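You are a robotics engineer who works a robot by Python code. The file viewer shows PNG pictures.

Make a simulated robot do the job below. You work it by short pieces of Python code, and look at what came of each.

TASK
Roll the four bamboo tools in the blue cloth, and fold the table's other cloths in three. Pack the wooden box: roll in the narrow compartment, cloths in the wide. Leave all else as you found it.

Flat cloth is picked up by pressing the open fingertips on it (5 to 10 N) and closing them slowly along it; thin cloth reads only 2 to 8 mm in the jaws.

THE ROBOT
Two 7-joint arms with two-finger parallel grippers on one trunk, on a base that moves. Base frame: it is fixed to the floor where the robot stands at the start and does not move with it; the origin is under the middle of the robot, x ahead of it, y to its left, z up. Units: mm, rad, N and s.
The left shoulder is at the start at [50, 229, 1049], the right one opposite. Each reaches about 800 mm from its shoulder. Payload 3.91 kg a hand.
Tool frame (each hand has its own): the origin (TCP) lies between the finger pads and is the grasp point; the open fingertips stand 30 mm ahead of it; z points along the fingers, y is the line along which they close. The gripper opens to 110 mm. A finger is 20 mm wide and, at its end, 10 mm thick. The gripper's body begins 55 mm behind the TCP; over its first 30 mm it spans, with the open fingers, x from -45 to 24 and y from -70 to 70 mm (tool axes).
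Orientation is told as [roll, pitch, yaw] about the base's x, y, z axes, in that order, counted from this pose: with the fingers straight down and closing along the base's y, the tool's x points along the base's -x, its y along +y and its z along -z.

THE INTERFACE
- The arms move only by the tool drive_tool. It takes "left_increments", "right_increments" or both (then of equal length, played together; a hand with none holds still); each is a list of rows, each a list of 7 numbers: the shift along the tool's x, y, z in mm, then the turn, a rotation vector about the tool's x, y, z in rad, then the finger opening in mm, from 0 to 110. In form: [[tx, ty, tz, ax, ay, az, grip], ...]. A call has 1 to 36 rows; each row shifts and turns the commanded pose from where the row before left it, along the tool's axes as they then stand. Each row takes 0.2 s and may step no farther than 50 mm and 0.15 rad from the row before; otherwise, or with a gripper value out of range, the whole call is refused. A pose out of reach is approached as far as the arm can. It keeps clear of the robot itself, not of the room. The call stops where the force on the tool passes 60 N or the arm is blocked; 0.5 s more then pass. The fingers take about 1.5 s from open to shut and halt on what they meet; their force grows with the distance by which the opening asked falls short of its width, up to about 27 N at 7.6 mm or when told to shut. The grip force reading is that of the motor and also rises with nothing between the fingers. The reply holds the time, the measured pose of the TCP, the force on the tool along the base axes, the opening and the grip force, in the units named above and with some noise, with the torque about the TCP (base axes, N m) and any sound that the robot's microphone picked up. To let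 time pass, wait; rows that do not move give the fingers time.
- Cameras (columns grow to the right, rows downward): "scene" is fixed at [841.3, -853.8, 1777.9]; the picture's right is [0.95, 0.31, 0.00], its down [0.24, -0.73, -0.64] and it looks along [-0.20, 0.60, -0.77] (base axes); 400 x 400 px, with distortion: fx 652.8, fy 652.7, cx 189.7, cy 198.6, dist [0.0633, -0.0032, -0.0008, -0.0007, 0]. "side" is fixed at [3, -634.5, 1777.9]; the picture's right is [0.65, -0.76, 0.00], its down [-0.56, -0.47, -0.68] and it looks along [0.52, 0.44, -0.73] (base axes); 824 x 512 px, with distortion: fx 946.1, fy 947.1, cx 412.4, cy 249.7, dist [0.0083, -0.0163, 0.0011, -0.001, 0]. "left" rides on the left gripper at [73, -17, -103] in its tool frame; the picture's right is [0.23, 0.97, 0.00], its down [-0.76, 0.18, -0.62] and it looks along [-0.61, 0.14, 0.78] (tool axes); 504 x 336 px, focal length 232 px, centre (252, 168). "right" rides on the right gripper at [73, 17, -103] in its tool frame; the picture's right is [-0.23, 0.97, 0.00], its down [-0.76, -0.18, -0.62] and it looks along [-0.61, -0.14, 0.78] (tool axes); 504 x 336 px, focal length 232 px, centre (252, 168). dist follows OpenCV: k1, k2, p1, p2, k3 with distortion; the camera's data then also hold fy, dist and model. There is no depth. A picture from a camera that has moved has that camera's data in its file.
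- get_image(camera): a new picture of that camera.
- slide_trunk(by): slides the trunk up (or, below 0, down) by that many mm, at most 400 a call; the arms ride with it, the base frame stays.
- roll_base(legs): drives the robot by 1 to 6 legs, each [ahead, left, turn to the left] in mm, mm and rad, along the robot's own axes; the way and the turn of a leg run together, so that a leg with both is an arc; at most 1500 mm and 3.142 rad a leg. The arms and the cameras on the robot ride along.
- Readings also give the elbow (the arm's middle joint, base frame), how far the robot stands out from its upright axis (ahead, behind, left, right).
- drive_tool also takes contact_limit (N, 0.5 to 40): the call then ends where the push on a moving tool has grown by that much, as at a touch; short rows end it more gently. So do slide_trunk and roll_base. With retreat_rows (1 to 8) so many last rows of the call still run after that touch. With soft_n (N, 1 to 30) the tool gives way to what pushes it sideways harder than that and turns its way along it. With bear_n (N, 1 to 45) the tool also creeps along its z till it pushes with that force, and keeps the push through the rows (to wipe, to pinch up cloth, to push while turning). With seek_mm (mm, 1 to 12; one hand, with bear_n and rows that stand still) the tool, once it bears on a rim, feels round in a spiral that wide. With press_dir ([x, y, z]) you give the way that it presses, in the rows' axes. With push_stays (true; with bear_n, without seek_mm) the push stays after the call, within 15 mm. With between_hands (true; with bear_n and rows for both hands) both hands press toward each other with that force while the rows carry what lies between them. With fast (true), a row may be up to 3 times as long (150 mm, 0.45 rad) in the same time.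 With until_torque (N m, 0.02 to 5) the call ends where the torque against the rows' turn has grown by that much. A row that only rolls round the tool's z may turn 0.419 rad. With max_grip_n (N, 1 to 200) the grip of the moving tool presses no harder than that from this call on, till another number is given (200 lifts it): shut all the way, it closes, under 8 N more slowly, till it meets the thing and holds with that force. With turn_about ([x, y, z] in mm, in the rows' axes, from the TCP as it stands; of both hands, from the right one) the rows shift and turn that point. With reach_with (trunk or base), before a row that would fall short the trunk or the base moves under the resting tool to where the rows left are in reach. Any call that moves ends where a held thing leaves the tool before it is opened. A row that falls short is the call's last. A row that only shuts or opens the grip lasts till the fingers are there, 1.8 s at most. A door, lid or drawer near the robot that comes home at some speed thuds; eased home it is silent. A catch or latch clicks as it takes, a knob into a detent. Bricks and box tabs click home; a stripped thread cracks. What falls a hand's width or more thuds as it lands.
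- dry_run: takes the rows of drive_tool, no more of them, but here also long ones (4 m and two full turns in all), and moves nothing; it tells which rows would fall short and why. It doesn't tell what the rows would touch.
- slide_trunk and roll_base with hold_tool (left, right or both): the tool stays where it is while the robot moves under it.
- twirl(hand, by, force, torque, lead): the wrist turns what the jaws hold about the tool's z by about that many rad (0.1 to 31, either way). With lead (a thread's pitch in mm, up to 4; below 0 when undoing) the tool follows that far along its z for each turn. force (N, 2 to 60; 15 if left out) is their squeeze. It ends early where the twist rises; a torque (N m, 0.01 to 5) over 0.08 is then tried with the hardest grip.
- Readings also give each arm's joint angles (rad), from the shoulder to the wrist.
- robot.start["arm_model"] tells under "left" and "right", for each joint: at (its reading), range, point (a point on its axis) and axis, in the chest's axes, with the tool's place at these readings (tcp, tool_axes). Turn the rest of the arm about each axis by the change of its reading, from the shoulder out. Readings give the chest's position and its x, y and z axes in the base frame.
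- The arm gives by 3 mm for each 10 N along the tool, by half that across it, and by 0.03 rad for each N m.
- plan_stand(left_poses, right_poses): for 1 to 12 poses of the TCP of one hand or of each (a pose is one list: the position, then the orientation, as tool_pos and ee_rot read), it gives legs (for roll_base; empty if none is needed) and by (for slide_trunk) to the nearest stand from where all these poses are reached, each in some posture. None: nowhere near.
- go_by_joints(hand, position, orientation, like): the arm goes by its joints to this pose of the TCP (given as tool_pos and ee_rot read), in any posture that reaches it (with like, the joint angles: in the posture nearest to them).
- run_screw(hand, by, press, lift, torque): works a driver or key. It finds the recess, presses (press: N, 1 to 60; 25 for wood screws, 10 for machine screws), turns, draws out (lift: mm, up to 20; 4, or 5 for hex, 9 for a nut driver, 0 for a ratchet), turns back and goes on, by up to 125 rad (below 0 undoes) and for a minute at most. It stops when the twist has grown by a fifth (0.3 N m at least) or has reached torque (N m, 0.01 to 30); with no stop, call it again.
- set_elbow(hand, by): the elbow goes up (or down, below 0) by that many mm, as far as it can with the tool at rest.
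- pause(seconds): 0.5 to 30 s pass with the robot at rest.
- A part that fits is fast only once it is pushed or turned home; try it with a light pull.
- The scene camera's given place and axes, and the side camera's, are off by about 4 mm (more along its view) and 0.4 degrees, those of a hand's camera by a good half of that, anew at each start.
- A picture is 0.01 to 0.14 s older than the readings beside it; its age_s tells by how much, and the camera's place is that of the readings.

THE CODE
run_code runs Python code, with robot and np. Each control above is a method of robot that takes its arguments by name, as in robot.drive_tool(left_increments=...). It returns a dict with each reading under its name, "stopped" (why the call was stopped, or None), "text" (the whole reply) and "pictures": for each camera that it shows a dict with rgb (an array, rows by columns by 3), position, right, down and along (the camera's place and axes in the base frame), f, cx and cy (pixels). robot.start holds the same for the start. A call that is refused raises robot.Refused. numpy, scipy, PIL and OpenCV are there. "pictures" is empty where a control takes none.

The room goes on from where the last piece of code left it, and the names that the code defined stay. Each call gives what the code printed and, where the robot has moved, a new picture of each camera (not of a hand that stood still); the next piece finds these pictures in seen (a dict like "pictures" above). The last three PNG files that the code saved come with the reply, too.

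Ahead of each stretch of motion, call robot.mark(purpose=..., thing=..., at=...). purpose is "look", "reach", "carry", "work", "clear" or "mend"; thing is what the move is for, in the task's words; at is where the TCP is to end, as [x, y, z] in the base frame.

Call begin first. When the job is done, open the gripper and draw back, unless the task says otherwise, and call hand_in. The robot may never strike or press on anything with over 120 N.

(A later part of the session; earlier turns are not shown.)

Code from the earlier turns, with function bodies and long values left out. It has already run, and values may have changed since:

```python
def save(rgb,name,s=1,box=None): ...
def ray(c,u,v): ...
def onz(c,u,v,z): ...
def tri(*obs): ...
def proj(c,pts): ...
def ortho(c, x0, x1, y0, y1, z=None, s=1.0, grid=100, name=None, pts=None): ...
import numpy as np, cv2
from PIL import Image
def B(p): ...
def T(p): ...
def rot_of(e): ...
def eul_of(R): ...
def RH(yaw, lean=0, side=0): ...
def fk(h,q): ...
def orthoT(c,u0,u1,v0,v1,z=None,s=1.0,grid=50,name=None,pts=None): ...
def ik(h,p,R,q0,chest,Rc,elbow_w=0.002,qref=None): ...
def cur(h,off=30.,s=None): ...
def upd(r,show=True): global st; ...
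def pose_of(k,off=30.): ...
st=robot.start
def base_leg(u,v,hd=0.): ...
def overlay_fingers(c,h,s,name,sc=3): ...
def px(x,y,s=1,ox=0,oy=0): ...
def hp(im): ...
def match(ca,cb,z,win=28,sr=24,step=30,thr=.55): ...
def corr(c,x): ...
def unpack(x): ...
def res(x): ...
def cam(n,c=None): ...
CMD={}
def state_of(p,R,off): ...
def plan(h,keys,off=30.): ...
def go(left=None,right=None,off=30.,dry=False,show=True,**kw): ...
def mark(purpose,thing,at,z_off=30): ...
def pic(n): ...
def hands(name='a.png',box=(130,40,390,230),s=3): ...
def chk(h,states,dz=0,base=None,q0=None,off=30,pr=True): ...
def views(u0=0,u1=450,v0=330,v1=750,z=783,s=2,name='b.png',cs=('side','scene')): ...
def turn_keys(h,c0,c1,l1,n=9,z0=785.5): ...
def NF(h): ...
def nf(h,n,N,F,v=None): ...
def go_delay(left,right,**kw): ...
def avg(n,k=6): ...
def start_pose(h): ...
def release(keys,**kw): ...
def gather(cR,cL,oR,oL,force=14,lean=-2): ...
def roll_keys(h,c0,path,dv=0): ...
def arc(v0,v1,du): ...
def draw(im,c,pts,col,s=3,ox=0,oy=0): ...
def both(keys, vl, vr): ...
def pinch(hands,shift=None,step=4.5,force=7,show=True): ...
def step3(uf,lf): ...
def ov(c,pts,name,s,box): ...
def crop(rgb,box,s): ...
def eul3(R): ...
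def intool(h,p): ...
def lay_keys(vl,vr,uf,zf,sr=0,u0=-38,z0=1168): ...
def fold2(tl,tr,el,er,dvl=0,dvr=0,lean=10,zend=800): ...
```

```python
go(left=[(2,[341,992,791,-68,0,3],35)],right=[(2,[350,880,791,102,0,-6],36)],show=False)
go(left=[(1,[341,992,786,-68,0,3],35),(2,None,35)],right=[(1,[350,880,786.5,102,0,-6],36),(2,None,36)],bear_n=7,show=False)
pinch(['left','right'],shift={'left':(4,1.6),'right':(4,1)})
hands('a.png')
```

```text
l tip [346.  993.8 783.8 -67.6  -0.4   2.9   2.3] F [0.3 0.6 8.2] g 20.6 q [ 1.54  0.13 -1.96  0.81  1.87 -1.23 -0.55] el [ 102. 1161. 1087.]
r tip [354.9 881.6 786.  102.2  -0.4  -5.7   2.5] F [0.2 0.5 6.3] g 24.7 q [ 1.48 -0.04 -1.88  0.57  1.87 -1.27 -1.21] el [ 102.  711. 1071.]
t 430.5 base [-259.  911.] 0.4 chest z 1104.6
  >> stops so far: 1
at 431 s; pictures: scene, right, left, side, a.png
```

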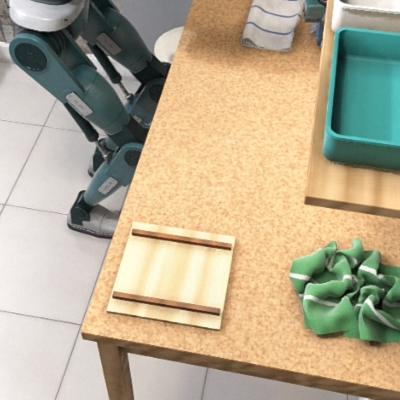

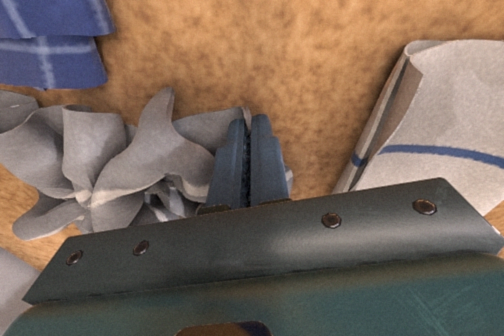

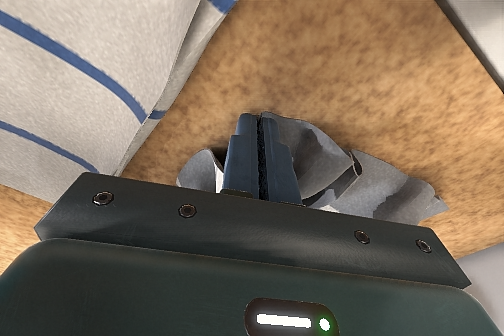

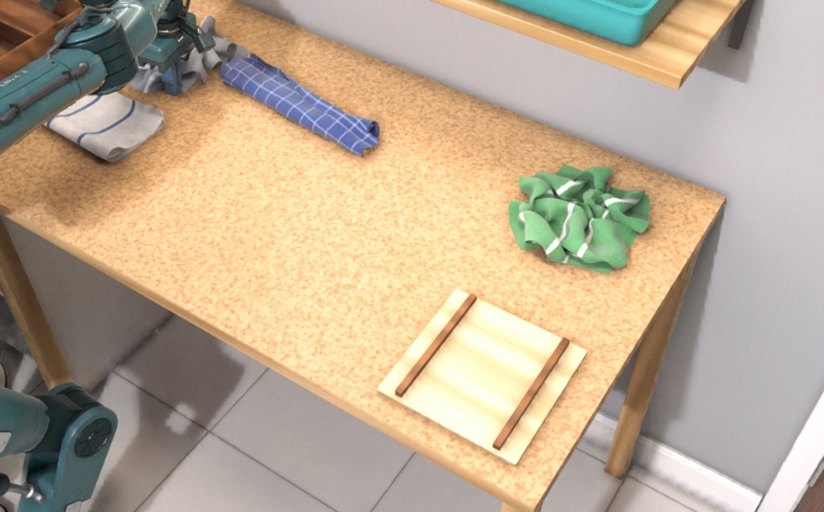

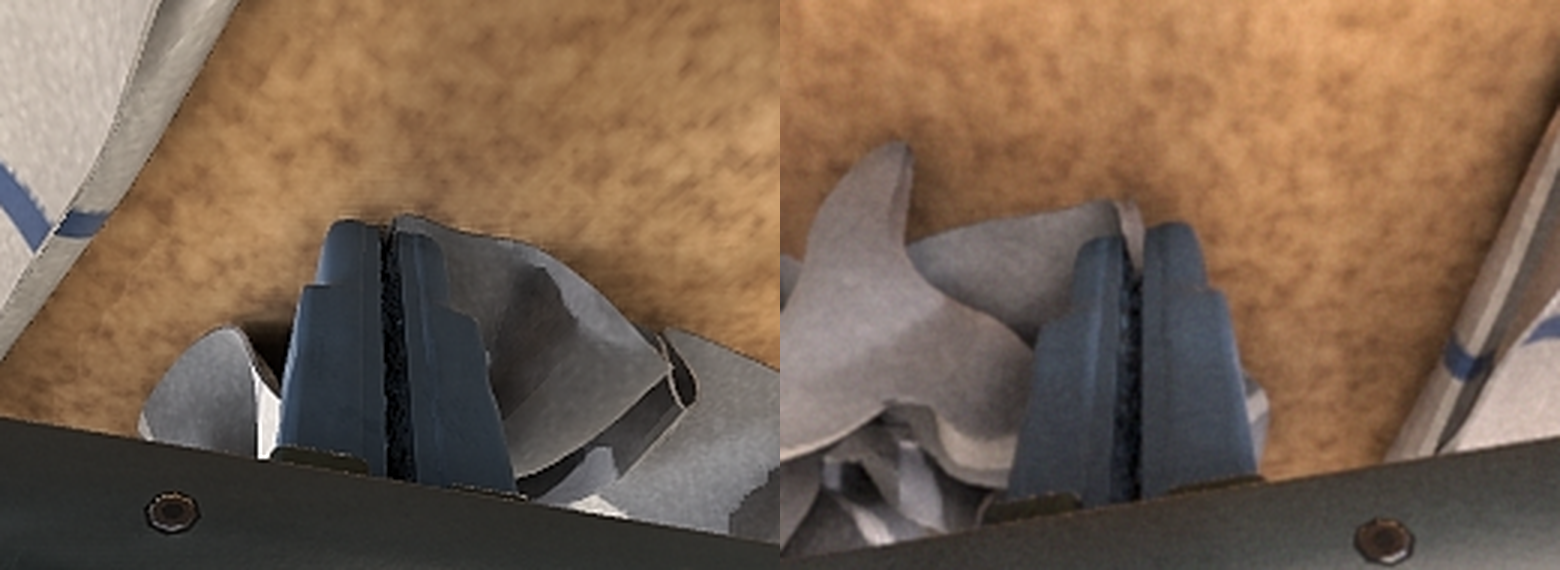

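```python
P_=[(1,None,None,None,None,None),(3,335,835,-8,4,0),(3,302,915,-28,14,.5),(4,290,1060,-40,34,1),(4,288,1215,-40,46,1),(4,215,1255,-25,47,1)]
L=[(1,None,0)]+[(n,[u,994+d*.75,z,-68-22*f,l,3*(1-f)],0) for n,u,z,l,d,f in P_[1:]]
R=[(1,None,0)]+[(n,[u,882-d*1.25,z,102-12*f,l,-6*(1-f)],0) for n,u,z,l,d,f in P_[1:]]
r=go(left=L,right=R,dry=True)
if 'every row' in r['text']:
    mark('work','gray cloth',[215,823,1255])
    go(left=L,right=R)
    hands('a.png',box=(60,0,444,240),s=2)
```

```text
22 rows, max step 40.0 0.141
every row is in reach
l tip [ 215.2 1029.6 1254.1  -90.1  -25.1    0.     2.3] F [-0.2  0.  -0.7] g 20.9 q [ 2.52  0.45 -1.77  1.4   2.01 -1.68 -0.65] el [ -36. 1256. 1334.]
r tip [ 213.5  822.6 1252.3   90.3  -25.1   -0.1    2.5] F [-0.3  0.2 -0.1] g 24.5 q [ 2.47  0.38 -1.69  1.37  1.98 -1.71 -0.58] el [ -19.  584. 1332.]
t 435.5 base [-259.  911.] 0.4 chest z 1103.0
  >> stops so far: 1
at 436 s; pictures: scene, right, left, side, a.png
```

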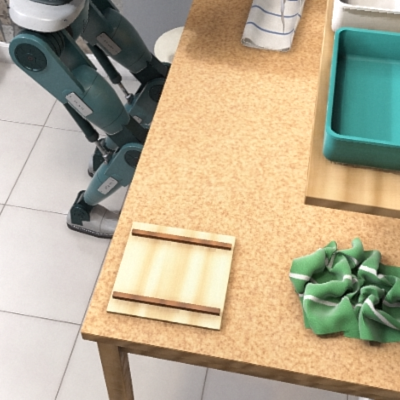

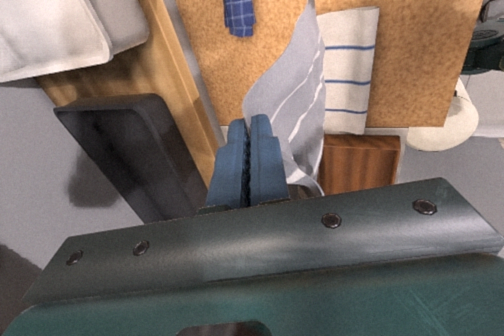

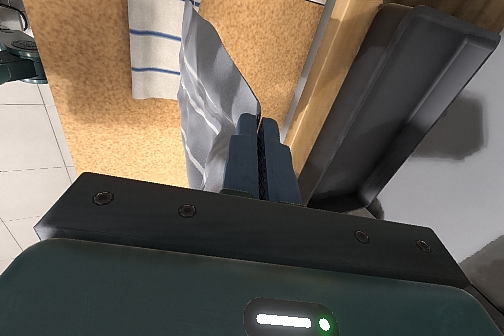

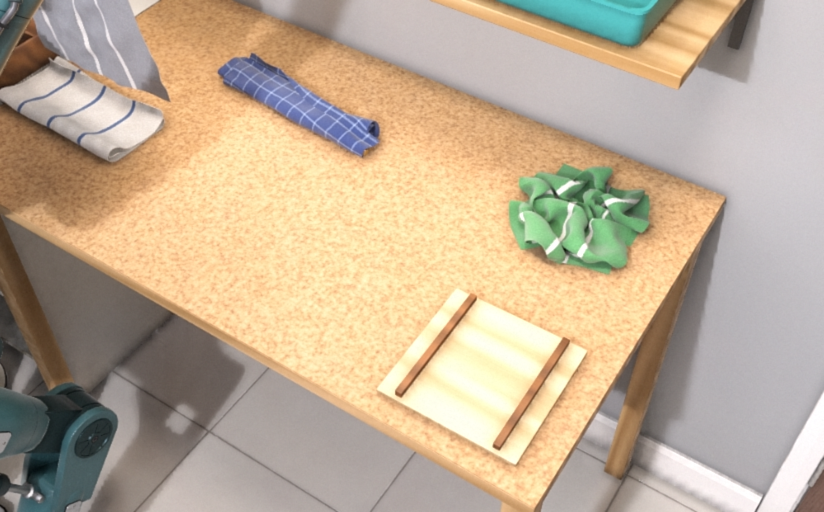

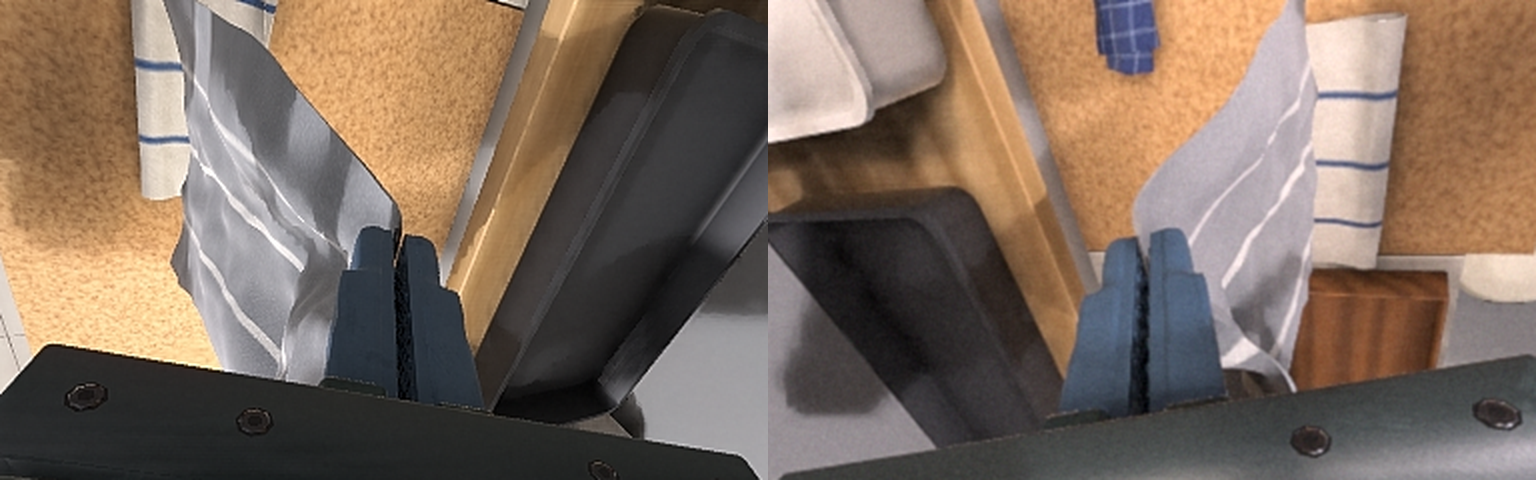

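```python
mark('carry','gray cloth',[215,567,1252])
upd(robot.roll_base(legs=[base_leg(-262,655,0)]));CMD.clear()
def orthoV(c,v0,v1,z0,z1,u,s=1.5,grid=50):
    H=int((z1-z0)*s);W=int((v1-v0)*s)
    zs=z1-(np.arange(H)+.5)/s; vs=v1-(np.arange(W)+.5)/s
    Z,Y=np.meshgrid(zs,vs,indexing='ij')
    uv=proj(c,B(np.stack([np.full(Z.size,u),Y.ravel(),Z.ravel()],1))).astype(np.float32)
    im=cv2.remap(np.ascontiguousarray(c['rgb']).astype(np.uint8),uv[:,0].reshape(H,W),uv[:,1].reshape(H,W),cv2.INTER_CUBIC)
    for z in range(int(np.ceil(z0/grid))*grid,int(z1)+1,grid): r=int((z1-z)*s);cv2.line(im,(0,r),(W,r),(255,0,0),1);cv2.putText(im,str(z),(2,r-2),0,.45,(200,0,0),1,cv2.LINE_AA)
    for y in range(int(np.ceil(v0/grid))*grid,int(v1)+1,grid): q=int((v1-y)*s);cv2.line(im,(q,0),(q,H),(255,0,0),1);cv2.putText(im,str(y),(q+2,12),0,.45,(200,0,0),1,cv2.LINE_AA)
    return im
Image.fromarray(orthoV(pic('side'),480,860,780,1280,212,2)).save('a.png')
```

```text
l tip [ 212.3  773.3 1253.8  -90.3  -24.7    0.3    2.3] F [ 0.1 -0.2 -1.2] g 20.2 q [ 2.51  0.45 -1.77  1.39  2.02 -1.68 -0.65] el [ -38. 1000. 1334.]
r tip [ 209.   566.8 1252.6   89.9  -25.1    0.     2.5] F [-0.6  0.2 -0.2] g 24.1 q [ 2.47  0.38 -1.69  1.37  1.98 -1.71 -0.58] el [ -25.  329. 1332.]
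t 439.2 base [-260.  655.] -0.1 chest z 1103.1
  >> stops so far: 1
at 440 s; pictures: scene, right, left, side, a.png
```

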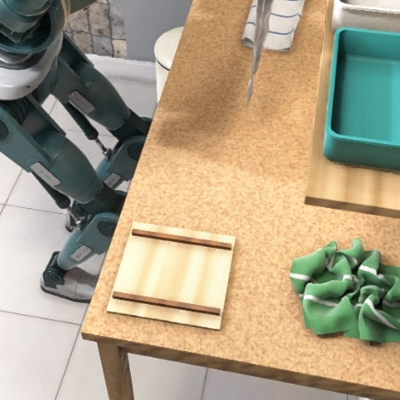

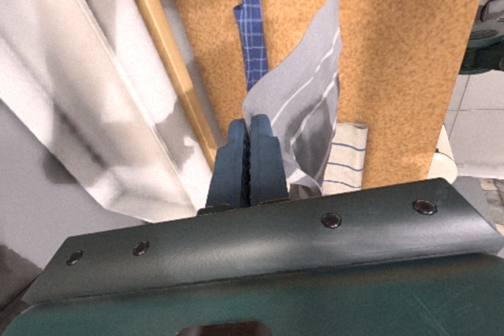

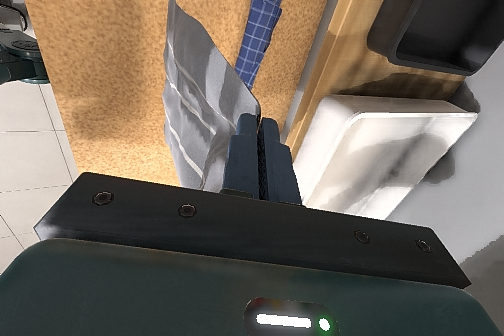

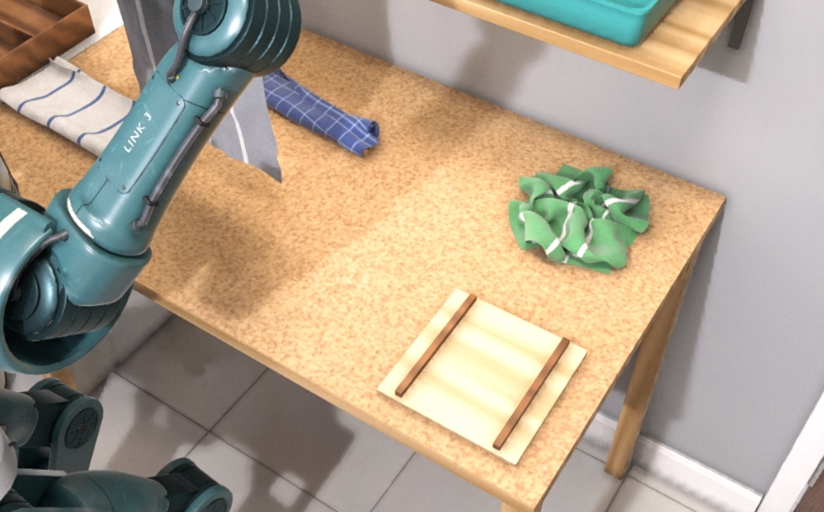

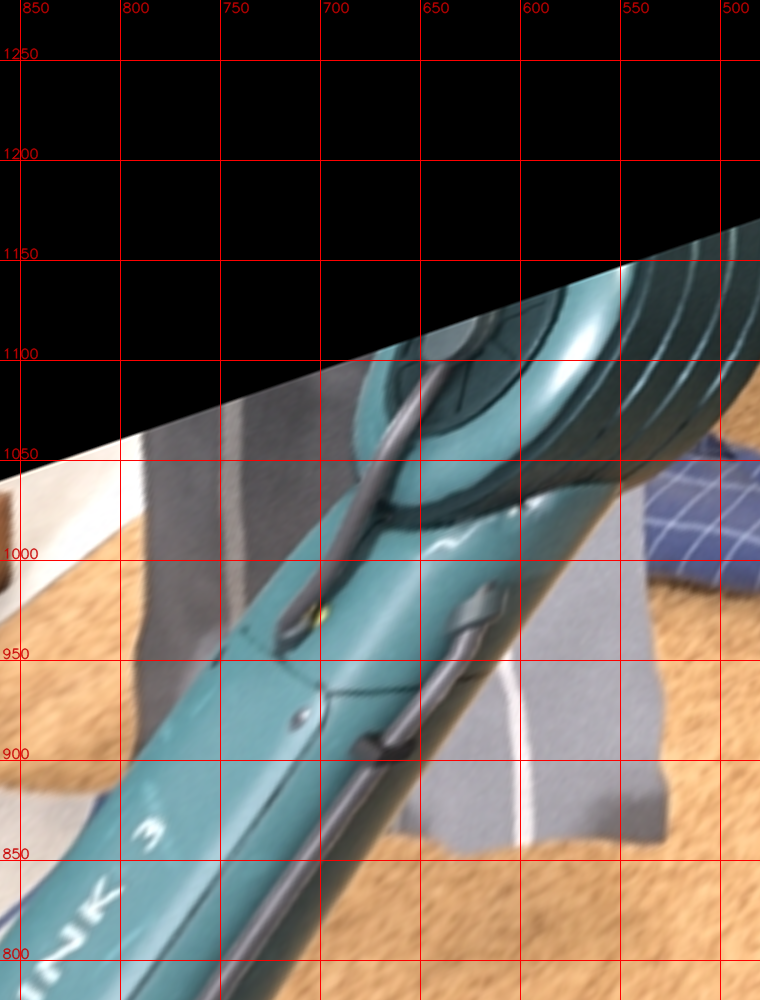

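```python
def lay2(vl,vr,uf,ell,zf=903):
    z1=783+ell+22
    P_=[(5,20,z1,-3),(3,-36,z1-30,0),(3,-14,z1-125,0),(4,118,970,-12),(3,250,920,-24),(5,uf,zf,-30)]
    return dict(left=[(n,[u,vl,z,-90,l,0],0) for n,u,z,l in P_],right=[(n,[u,vr,z,90,l,0],0) for n,u,z,l in P_])
K=lay2(802,574,360,394)
r=go(**K,dry=True)
if 'every row' in r['text']:
    mark('work','gray cloth',[360,574,903])
    go(**K)
    views(-40,400,480,880,z=783,s=2)
```

```text
25 rows, max step 46.9 0.098
every row is in reach
l tip [359.1 801.3 902.8 -90.1 -30.    0.    2.3] F [ 0.4 -0.2 -0.7] g 20.0 q [ 1.92  0.48 -2.12  1.54  1.41 -0.94 -0.42] el [  59. 1013. 1190.]
r tip [359.8 573.6 902.8  90.1 -29.8  -0.1   2.3] F [-0.8  0.  -0.4] g 24.3 q [ 1.91  0.3  -2.11  1.44  1.45 -0.96 -0.35] el [  77.  349. 1193.]
t 445.8 base [-260.  655.] -0.1 chest z 1102.9
  >> stops so far: 1
at 446 s; pictures: scene, right, left, side, b.png
```

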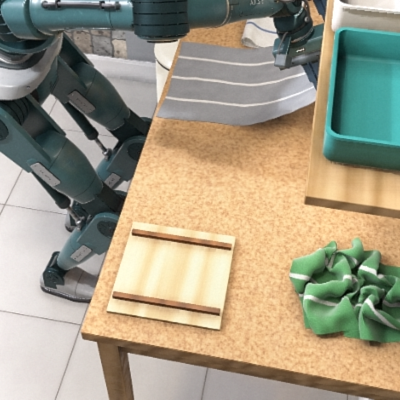

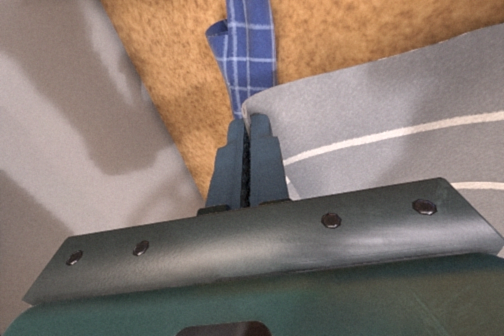

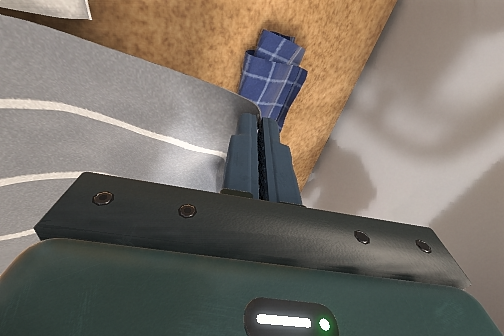

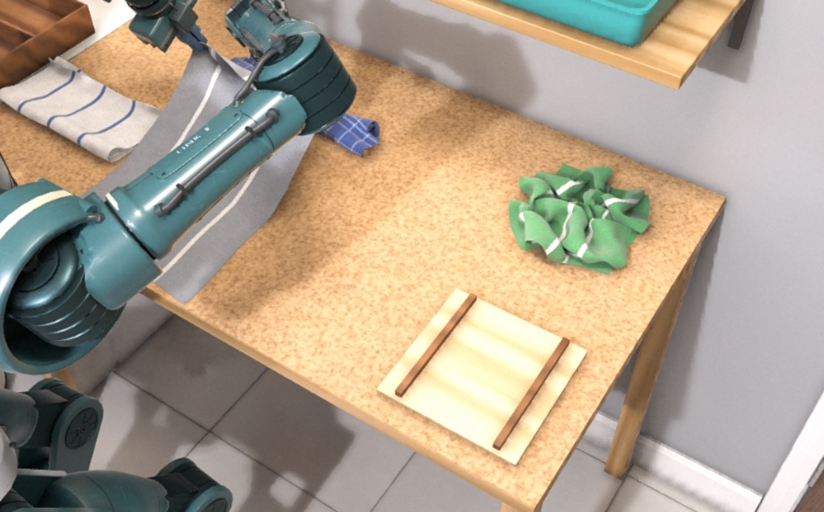

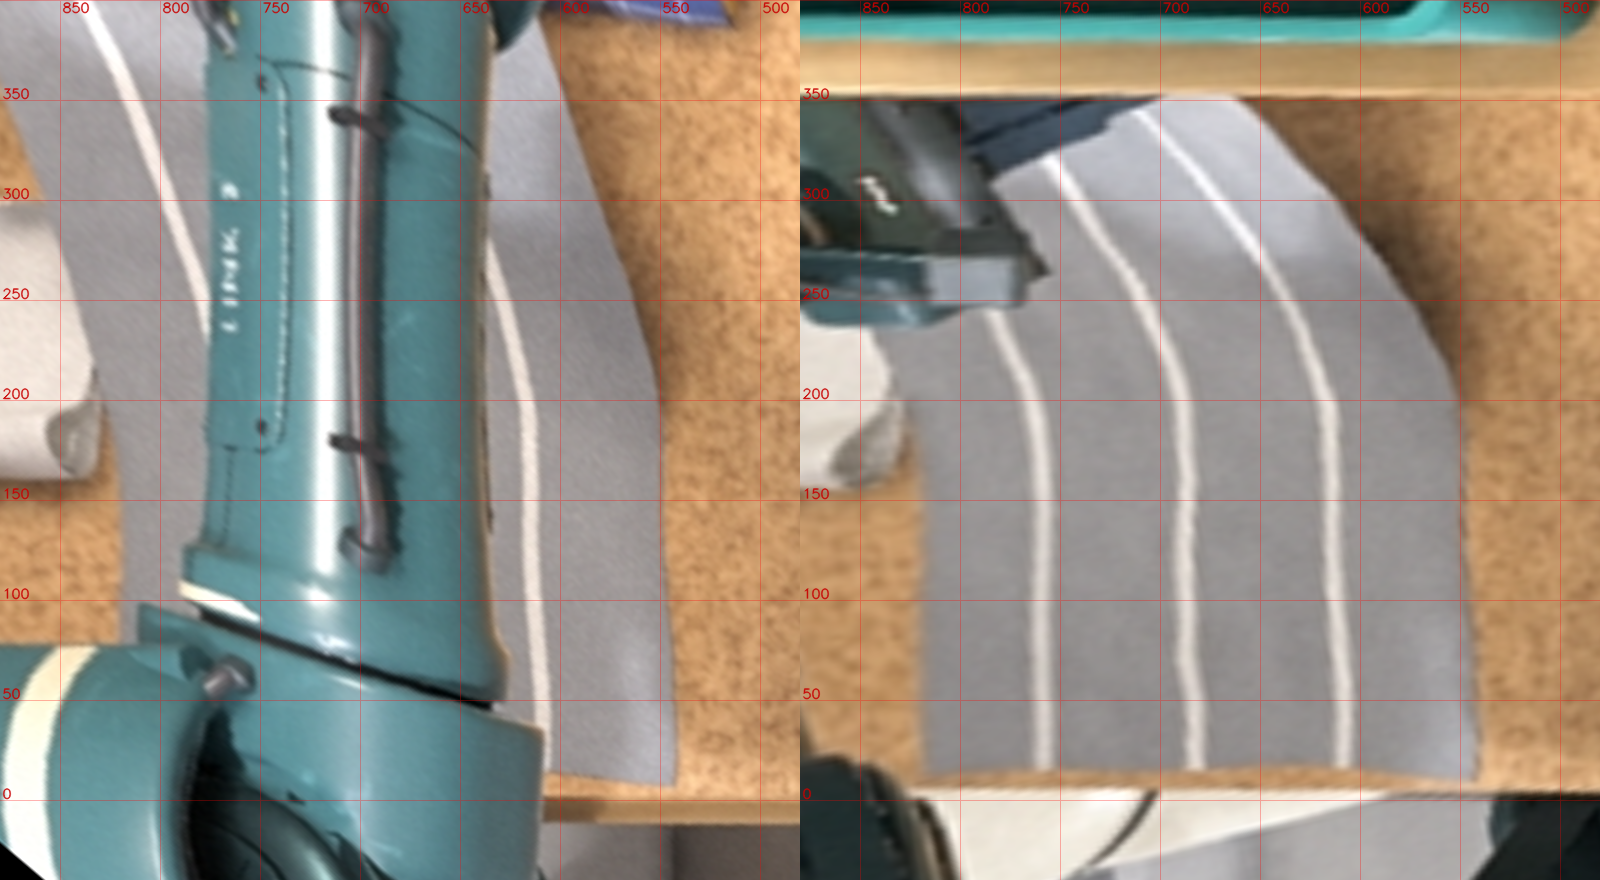

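```python
def fold1(vl,vr,u0,ut,dv=0):
    c=ut+97
    P_=[(2,u0,903,-30,0),(3,c+5,898,-28,.3),(2,c-42,878,-26,.6),(2,ut+17,832,-25,.9),(3,ut,799,-25,1)]
    return dict(left=[(n,[u,vl+dv*f,z,-90,l,0],0) for n,u,z,l,f in P_],right=[(n,[u,vr+dv*f,z,90,l,0],0) for n,u,z,l,f in P_])
mark('work','gray cloth',[214,571,799])
go(**fold1(802,574,376,214,-3))
Image.fromarray(np.hstack([orthoT(pic('left'),-20,350,660,860,z=786,s=2.5,grid=25),orthoT(pic('right'),-20,350,510,710,z=786,s=2.5,grid=25),orthoT(pic('scene'),-20,350,510,860,z=786,s=2.5,grid=25)])).save('c.png')
```

```text
l tip [214.4 798.6 798.5 -90.  -25.2   0.    2.3] F [-0.3 -0.5 -0.8] g 20.5 q [ 1.8   0.61 -2.2   2.02  1.01 -1.01  0.07] el [  50. 1048. 1150.]
r tip [213.8 570.7 798.3  89.8 -24.9  -0.1   2.3] F [-0.6  0.2 -0.2] g 23.8 q [ 1.83  0.38 -2.22  1.94  1.09 -1.    0.2 ] el [  76.  325. 1165.]
t 448.7 base [-260.  655.] -0.1 chest z 1102.7
  >> stops so far: 1
at 449 s; pictures: scene, right, left, side, c.png
```

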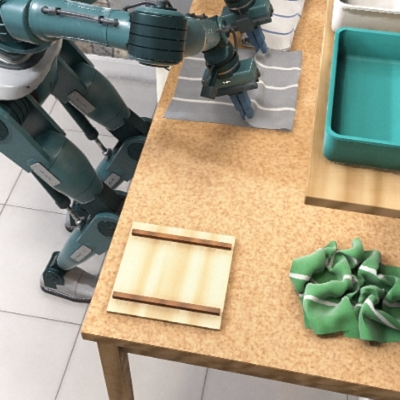

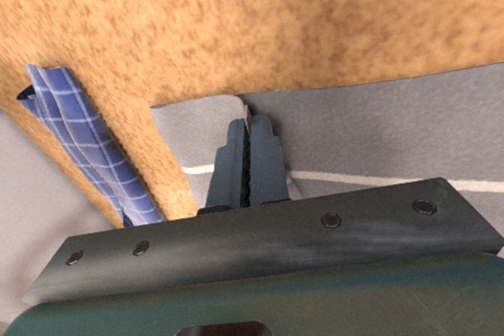

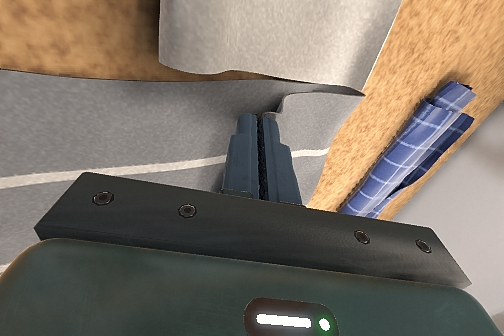

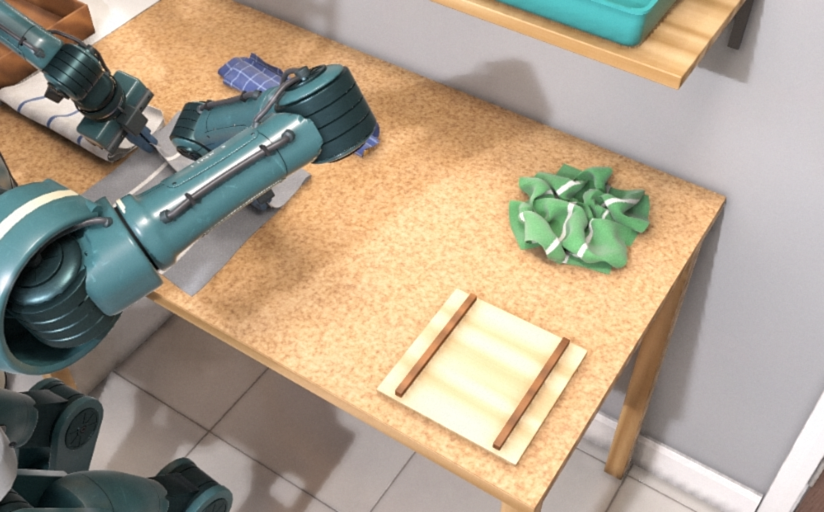

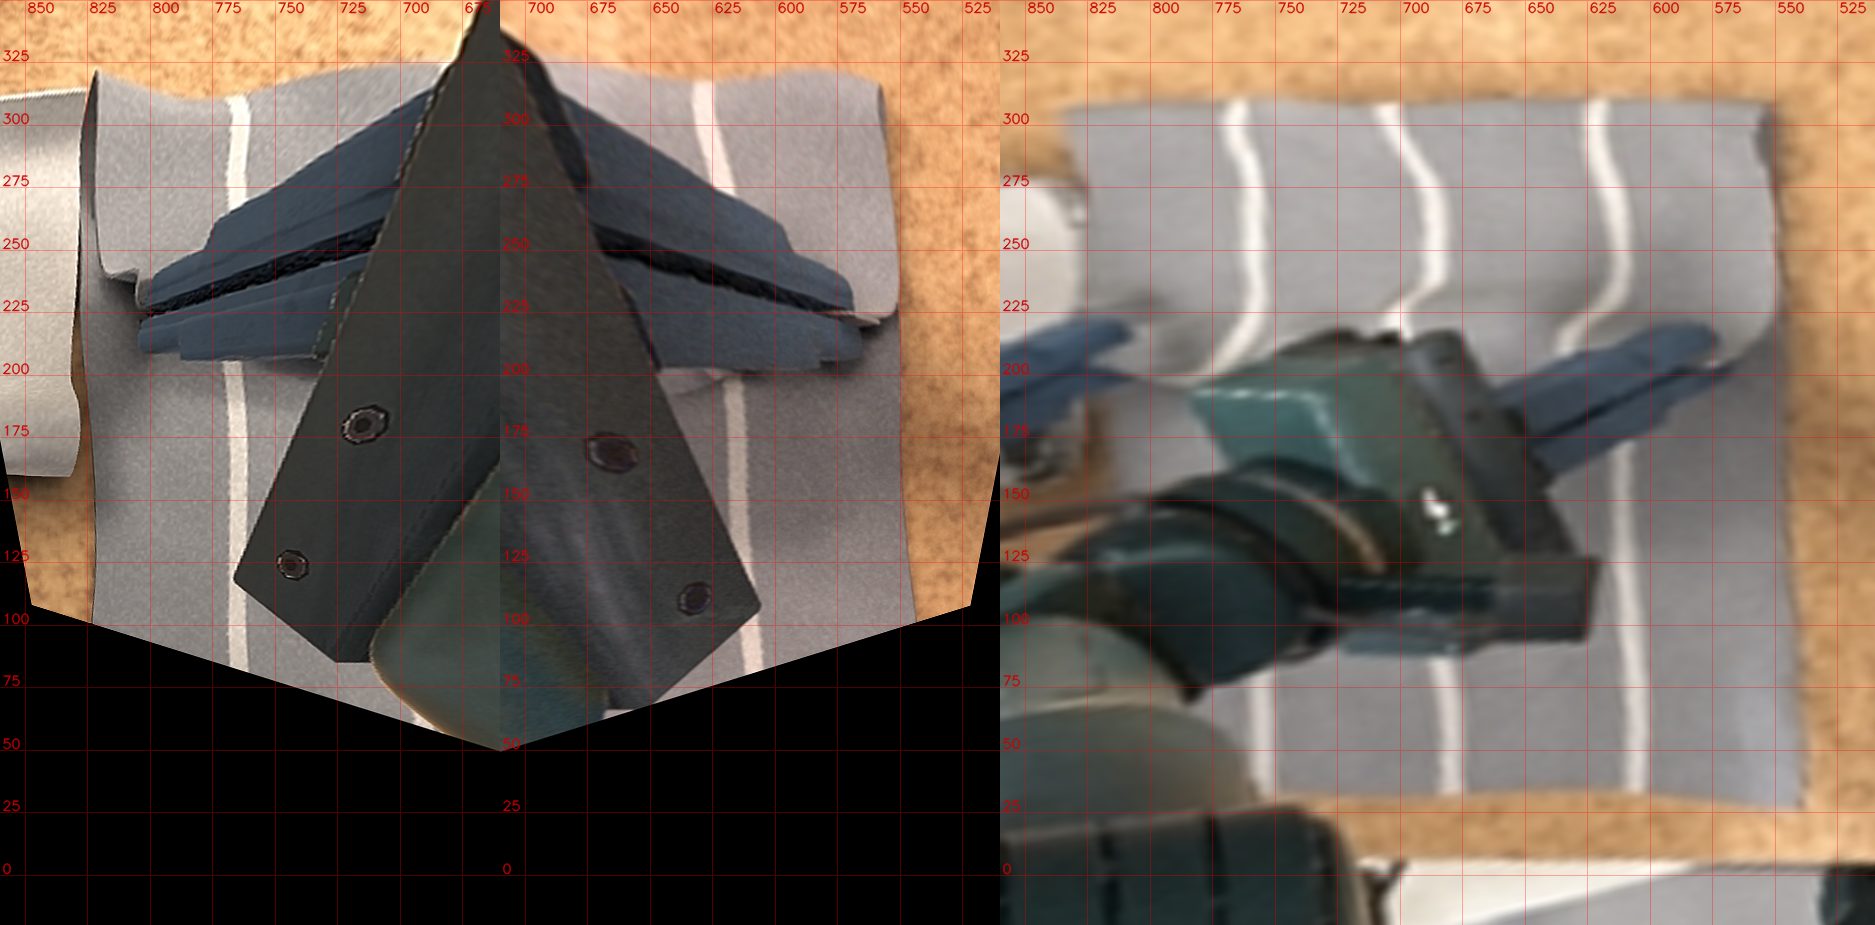

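```python
def rel1(ut,vl,vr,hl,hr):
    return dict(left=[(3,[ut-4,vl,797,-90,-20,0],24),(3,[ut-46,vl,796,-90,-8,0],28),(3,[hl[0]+42,hl[1],814,-90,-2,0],36),(3,[*hl,803,-90,0,0],36)],
               right=[(3,[ut-4,vr,797,90,-20,0],24),(3,[ut-46,vr,796,90,-8,0],28),(3,[hr[0]+42,hr[1],814,90,-2,0],36),(3,[*hr,803,90,0,0],36)])
mark('reach','gray cloth',[42,559,803])
r=release(rel1(214,799,571,(44,802),(42,559)))
Image.fromarray(np.hstack([orthoT(pic('left'),-20,350,660,860,z=784,s=2.5,grid=25),orthoT(pic('right'),-20,350,510,710,z=784,s=2.5,grid=25),orthoT(pic('scene'),-20,350,510,860,z=784,s=2.5,grid=25)])).save('c.png')
```

```text
l tip [ 44.2 802.6 803.8 -89.8  -0.3   0.1  36.5] F [-0.5  0.1 -0.2] g 0.0 q [ 1.87  0.69 -2.21  2.33  1.42 -1.09  0.04] el [  33. 1068. 1165.]
r tip [ 42.7 559.6 803.1  89.9  -0.2   0.2  36.1] F [-0.3  0.1 -0.6] g 0.1 q [ 1.86  0.46 -2.17  2.26  1.48 -1.05  0.17] el [  66.  302. 1175.]
t 451.5 base [-260.  655.] -0.1 chest z 1103.5
  >> stops so far: 1
at 452 s; pictures: scene, right, left, side, c.png
```

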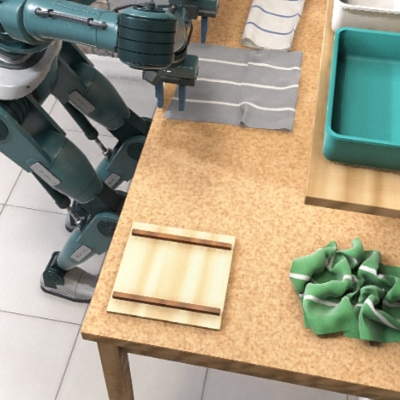

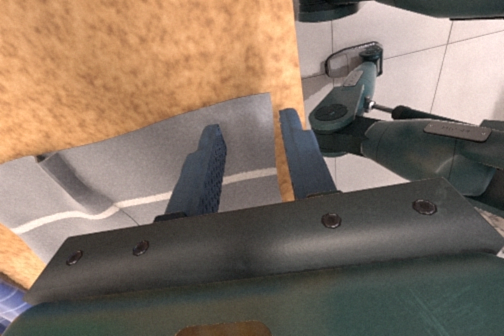

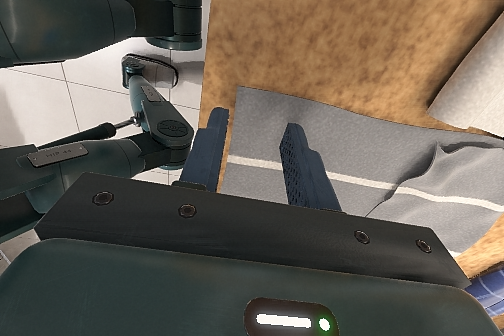

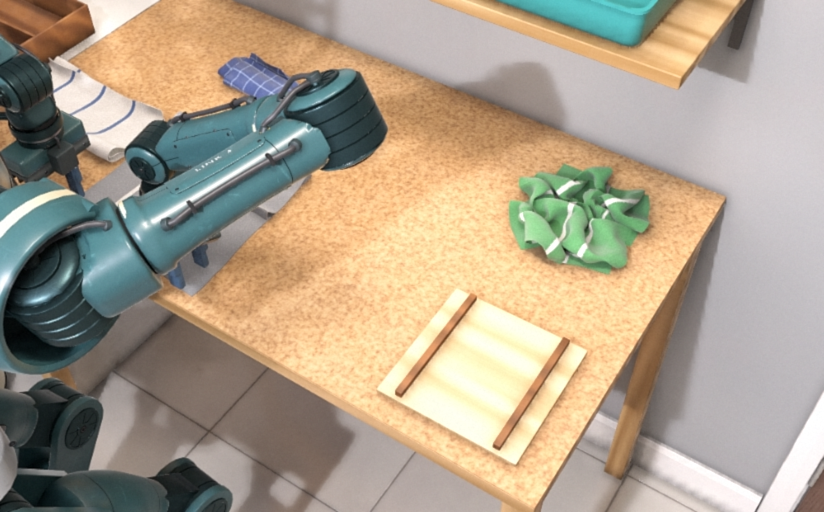

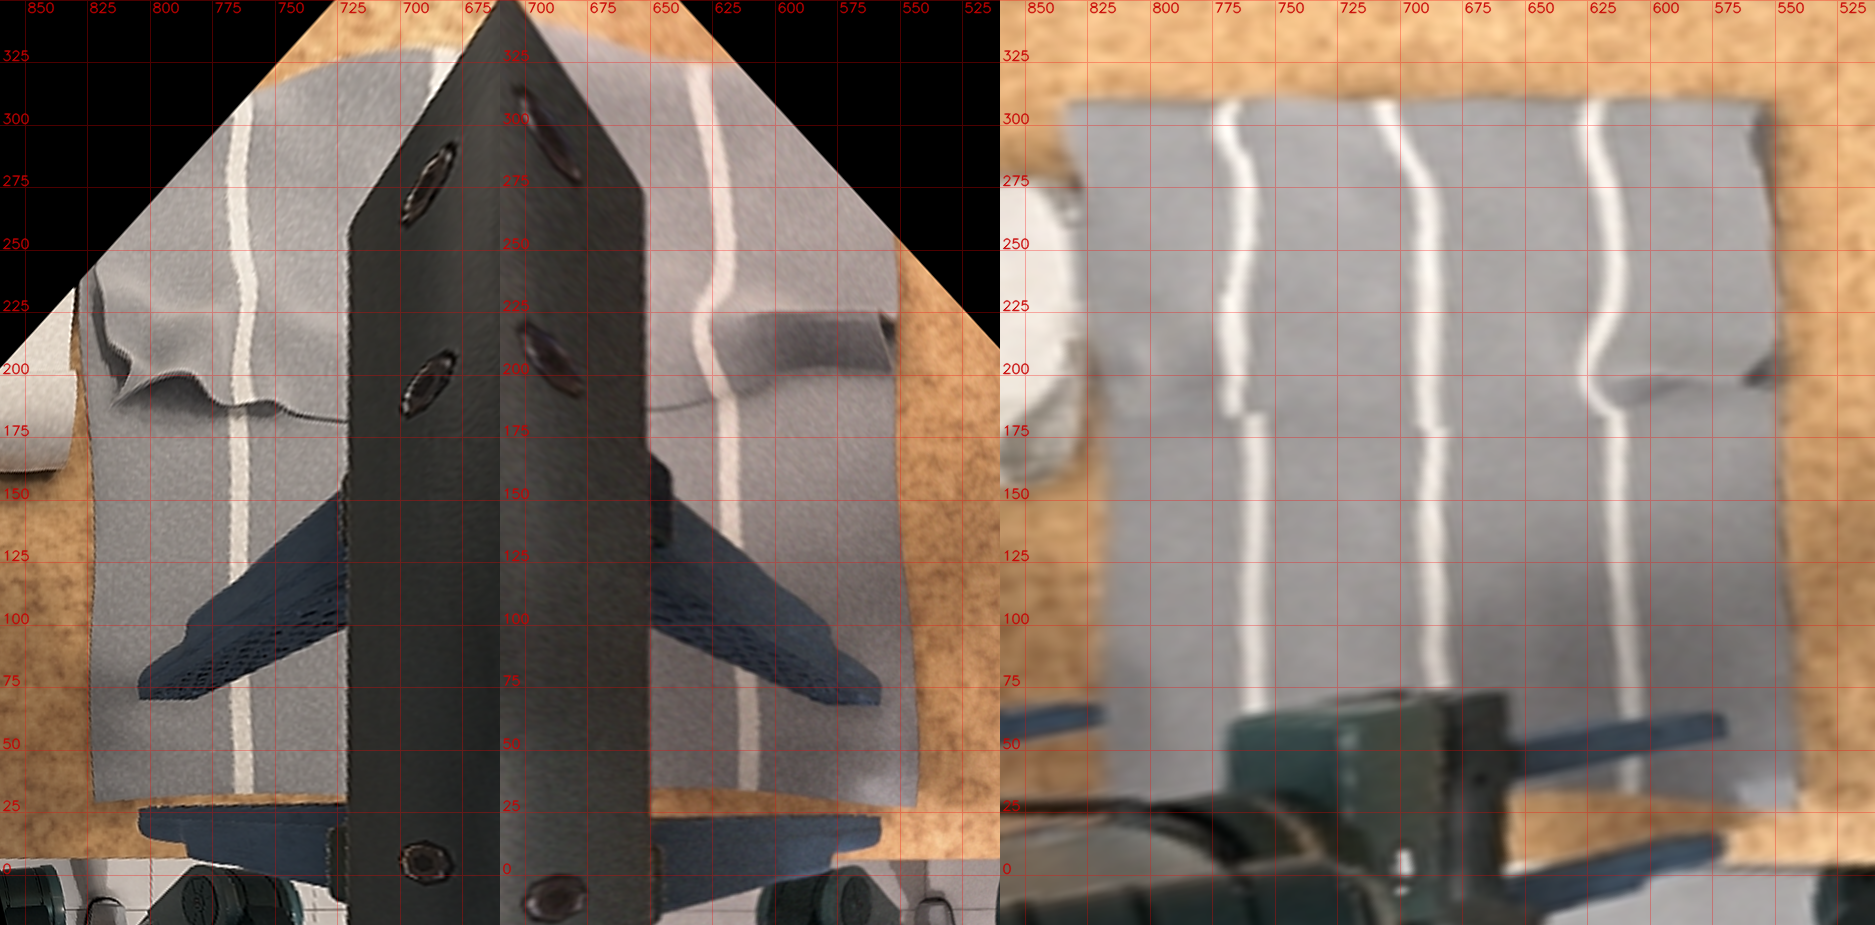

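```python
def pinch_near(hl,hr):
    go(left=[(2,[*hl,791,-90,0,0],36)],right=[(2,[*hr,791,90,0,0],36)],show=False)
    go(left=[(1,[*hl,786,-90,0,0],36),(2,None,36)],right=[(1,[*hr,786,90,0,0],36),(2,None,36)],bear_n=7,show=False)
    pinch(['left','right'],shift={'left':(13,0),'right':(13,0)})
    return all(1.5<st[h+'_opening']<7.5 and st[h+'_gripper_force']>12 for h in ('left','right'))
ok=pinch_near((44,804),(43,561))
hands('a.png')
if ok:
    mark('work','gray cloth',[273,569,799])
    go(**fold2(cur('left'),cur('right'),274,274,2,8,zend=799))
    Image.fromarray(np.hstack([orthoT(pic('left'),100,380,660,860,z=790,s=2.5,grid=25),orthoT(pic('right'),100,380,510,710,z=790,s=2.5,grid=25),orthoT(pic('scene'),100,380,510,860,z=790,s=2.5,grid=25)])).save('c.png')
```

```text
l tip [ 55.6 803.6 782.8 -89.9   0.   -0.    2.5] F [-2.7  0.8  8.7] g 23.5 q [ 1.81  0.67 -2.23  2.26  1.39 -1.06  0.01] el [  38. 1065. 1151.]
r tip [ 55.4 561.4 782.1  90.   -0.3  -0.1   2.5] F [-0.9  0.9  6. ] g 23.8 q [ 1.81  0.45 -2.19  2.19  1.44 -1.03  0.14] el [  70.  306. 1159.]
t 455.8 base [-260.  655.] -0.1 chest z 1103.4
  >> stops so far: 1
l tip [274.9 806.  799.9 -90.1  10.1  -0.1   2.5] F [-0.6 -0.2  0.1] g 23.8 q [ 1.65  0.36 -2.04  1.14  1.96 -1.34 -0.9 ] el [  87.  975. 1118.]
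r tip [274.5 569.9 798.6  90.1   9.8  -0.1   2.5] F [-0.5 -0.6 -0.4] g 23.7 q [ 1.62  0.2  -2.02  1.04  1.97 -1.35 -0.83] el [  97.  383. 1111.]
t 458.5 base [-260.  655.] -0.1 chest z 1102.9
  >> stops so far: 1
at 459 s; pictures: scene, right, left, side, a.png, c.png
```

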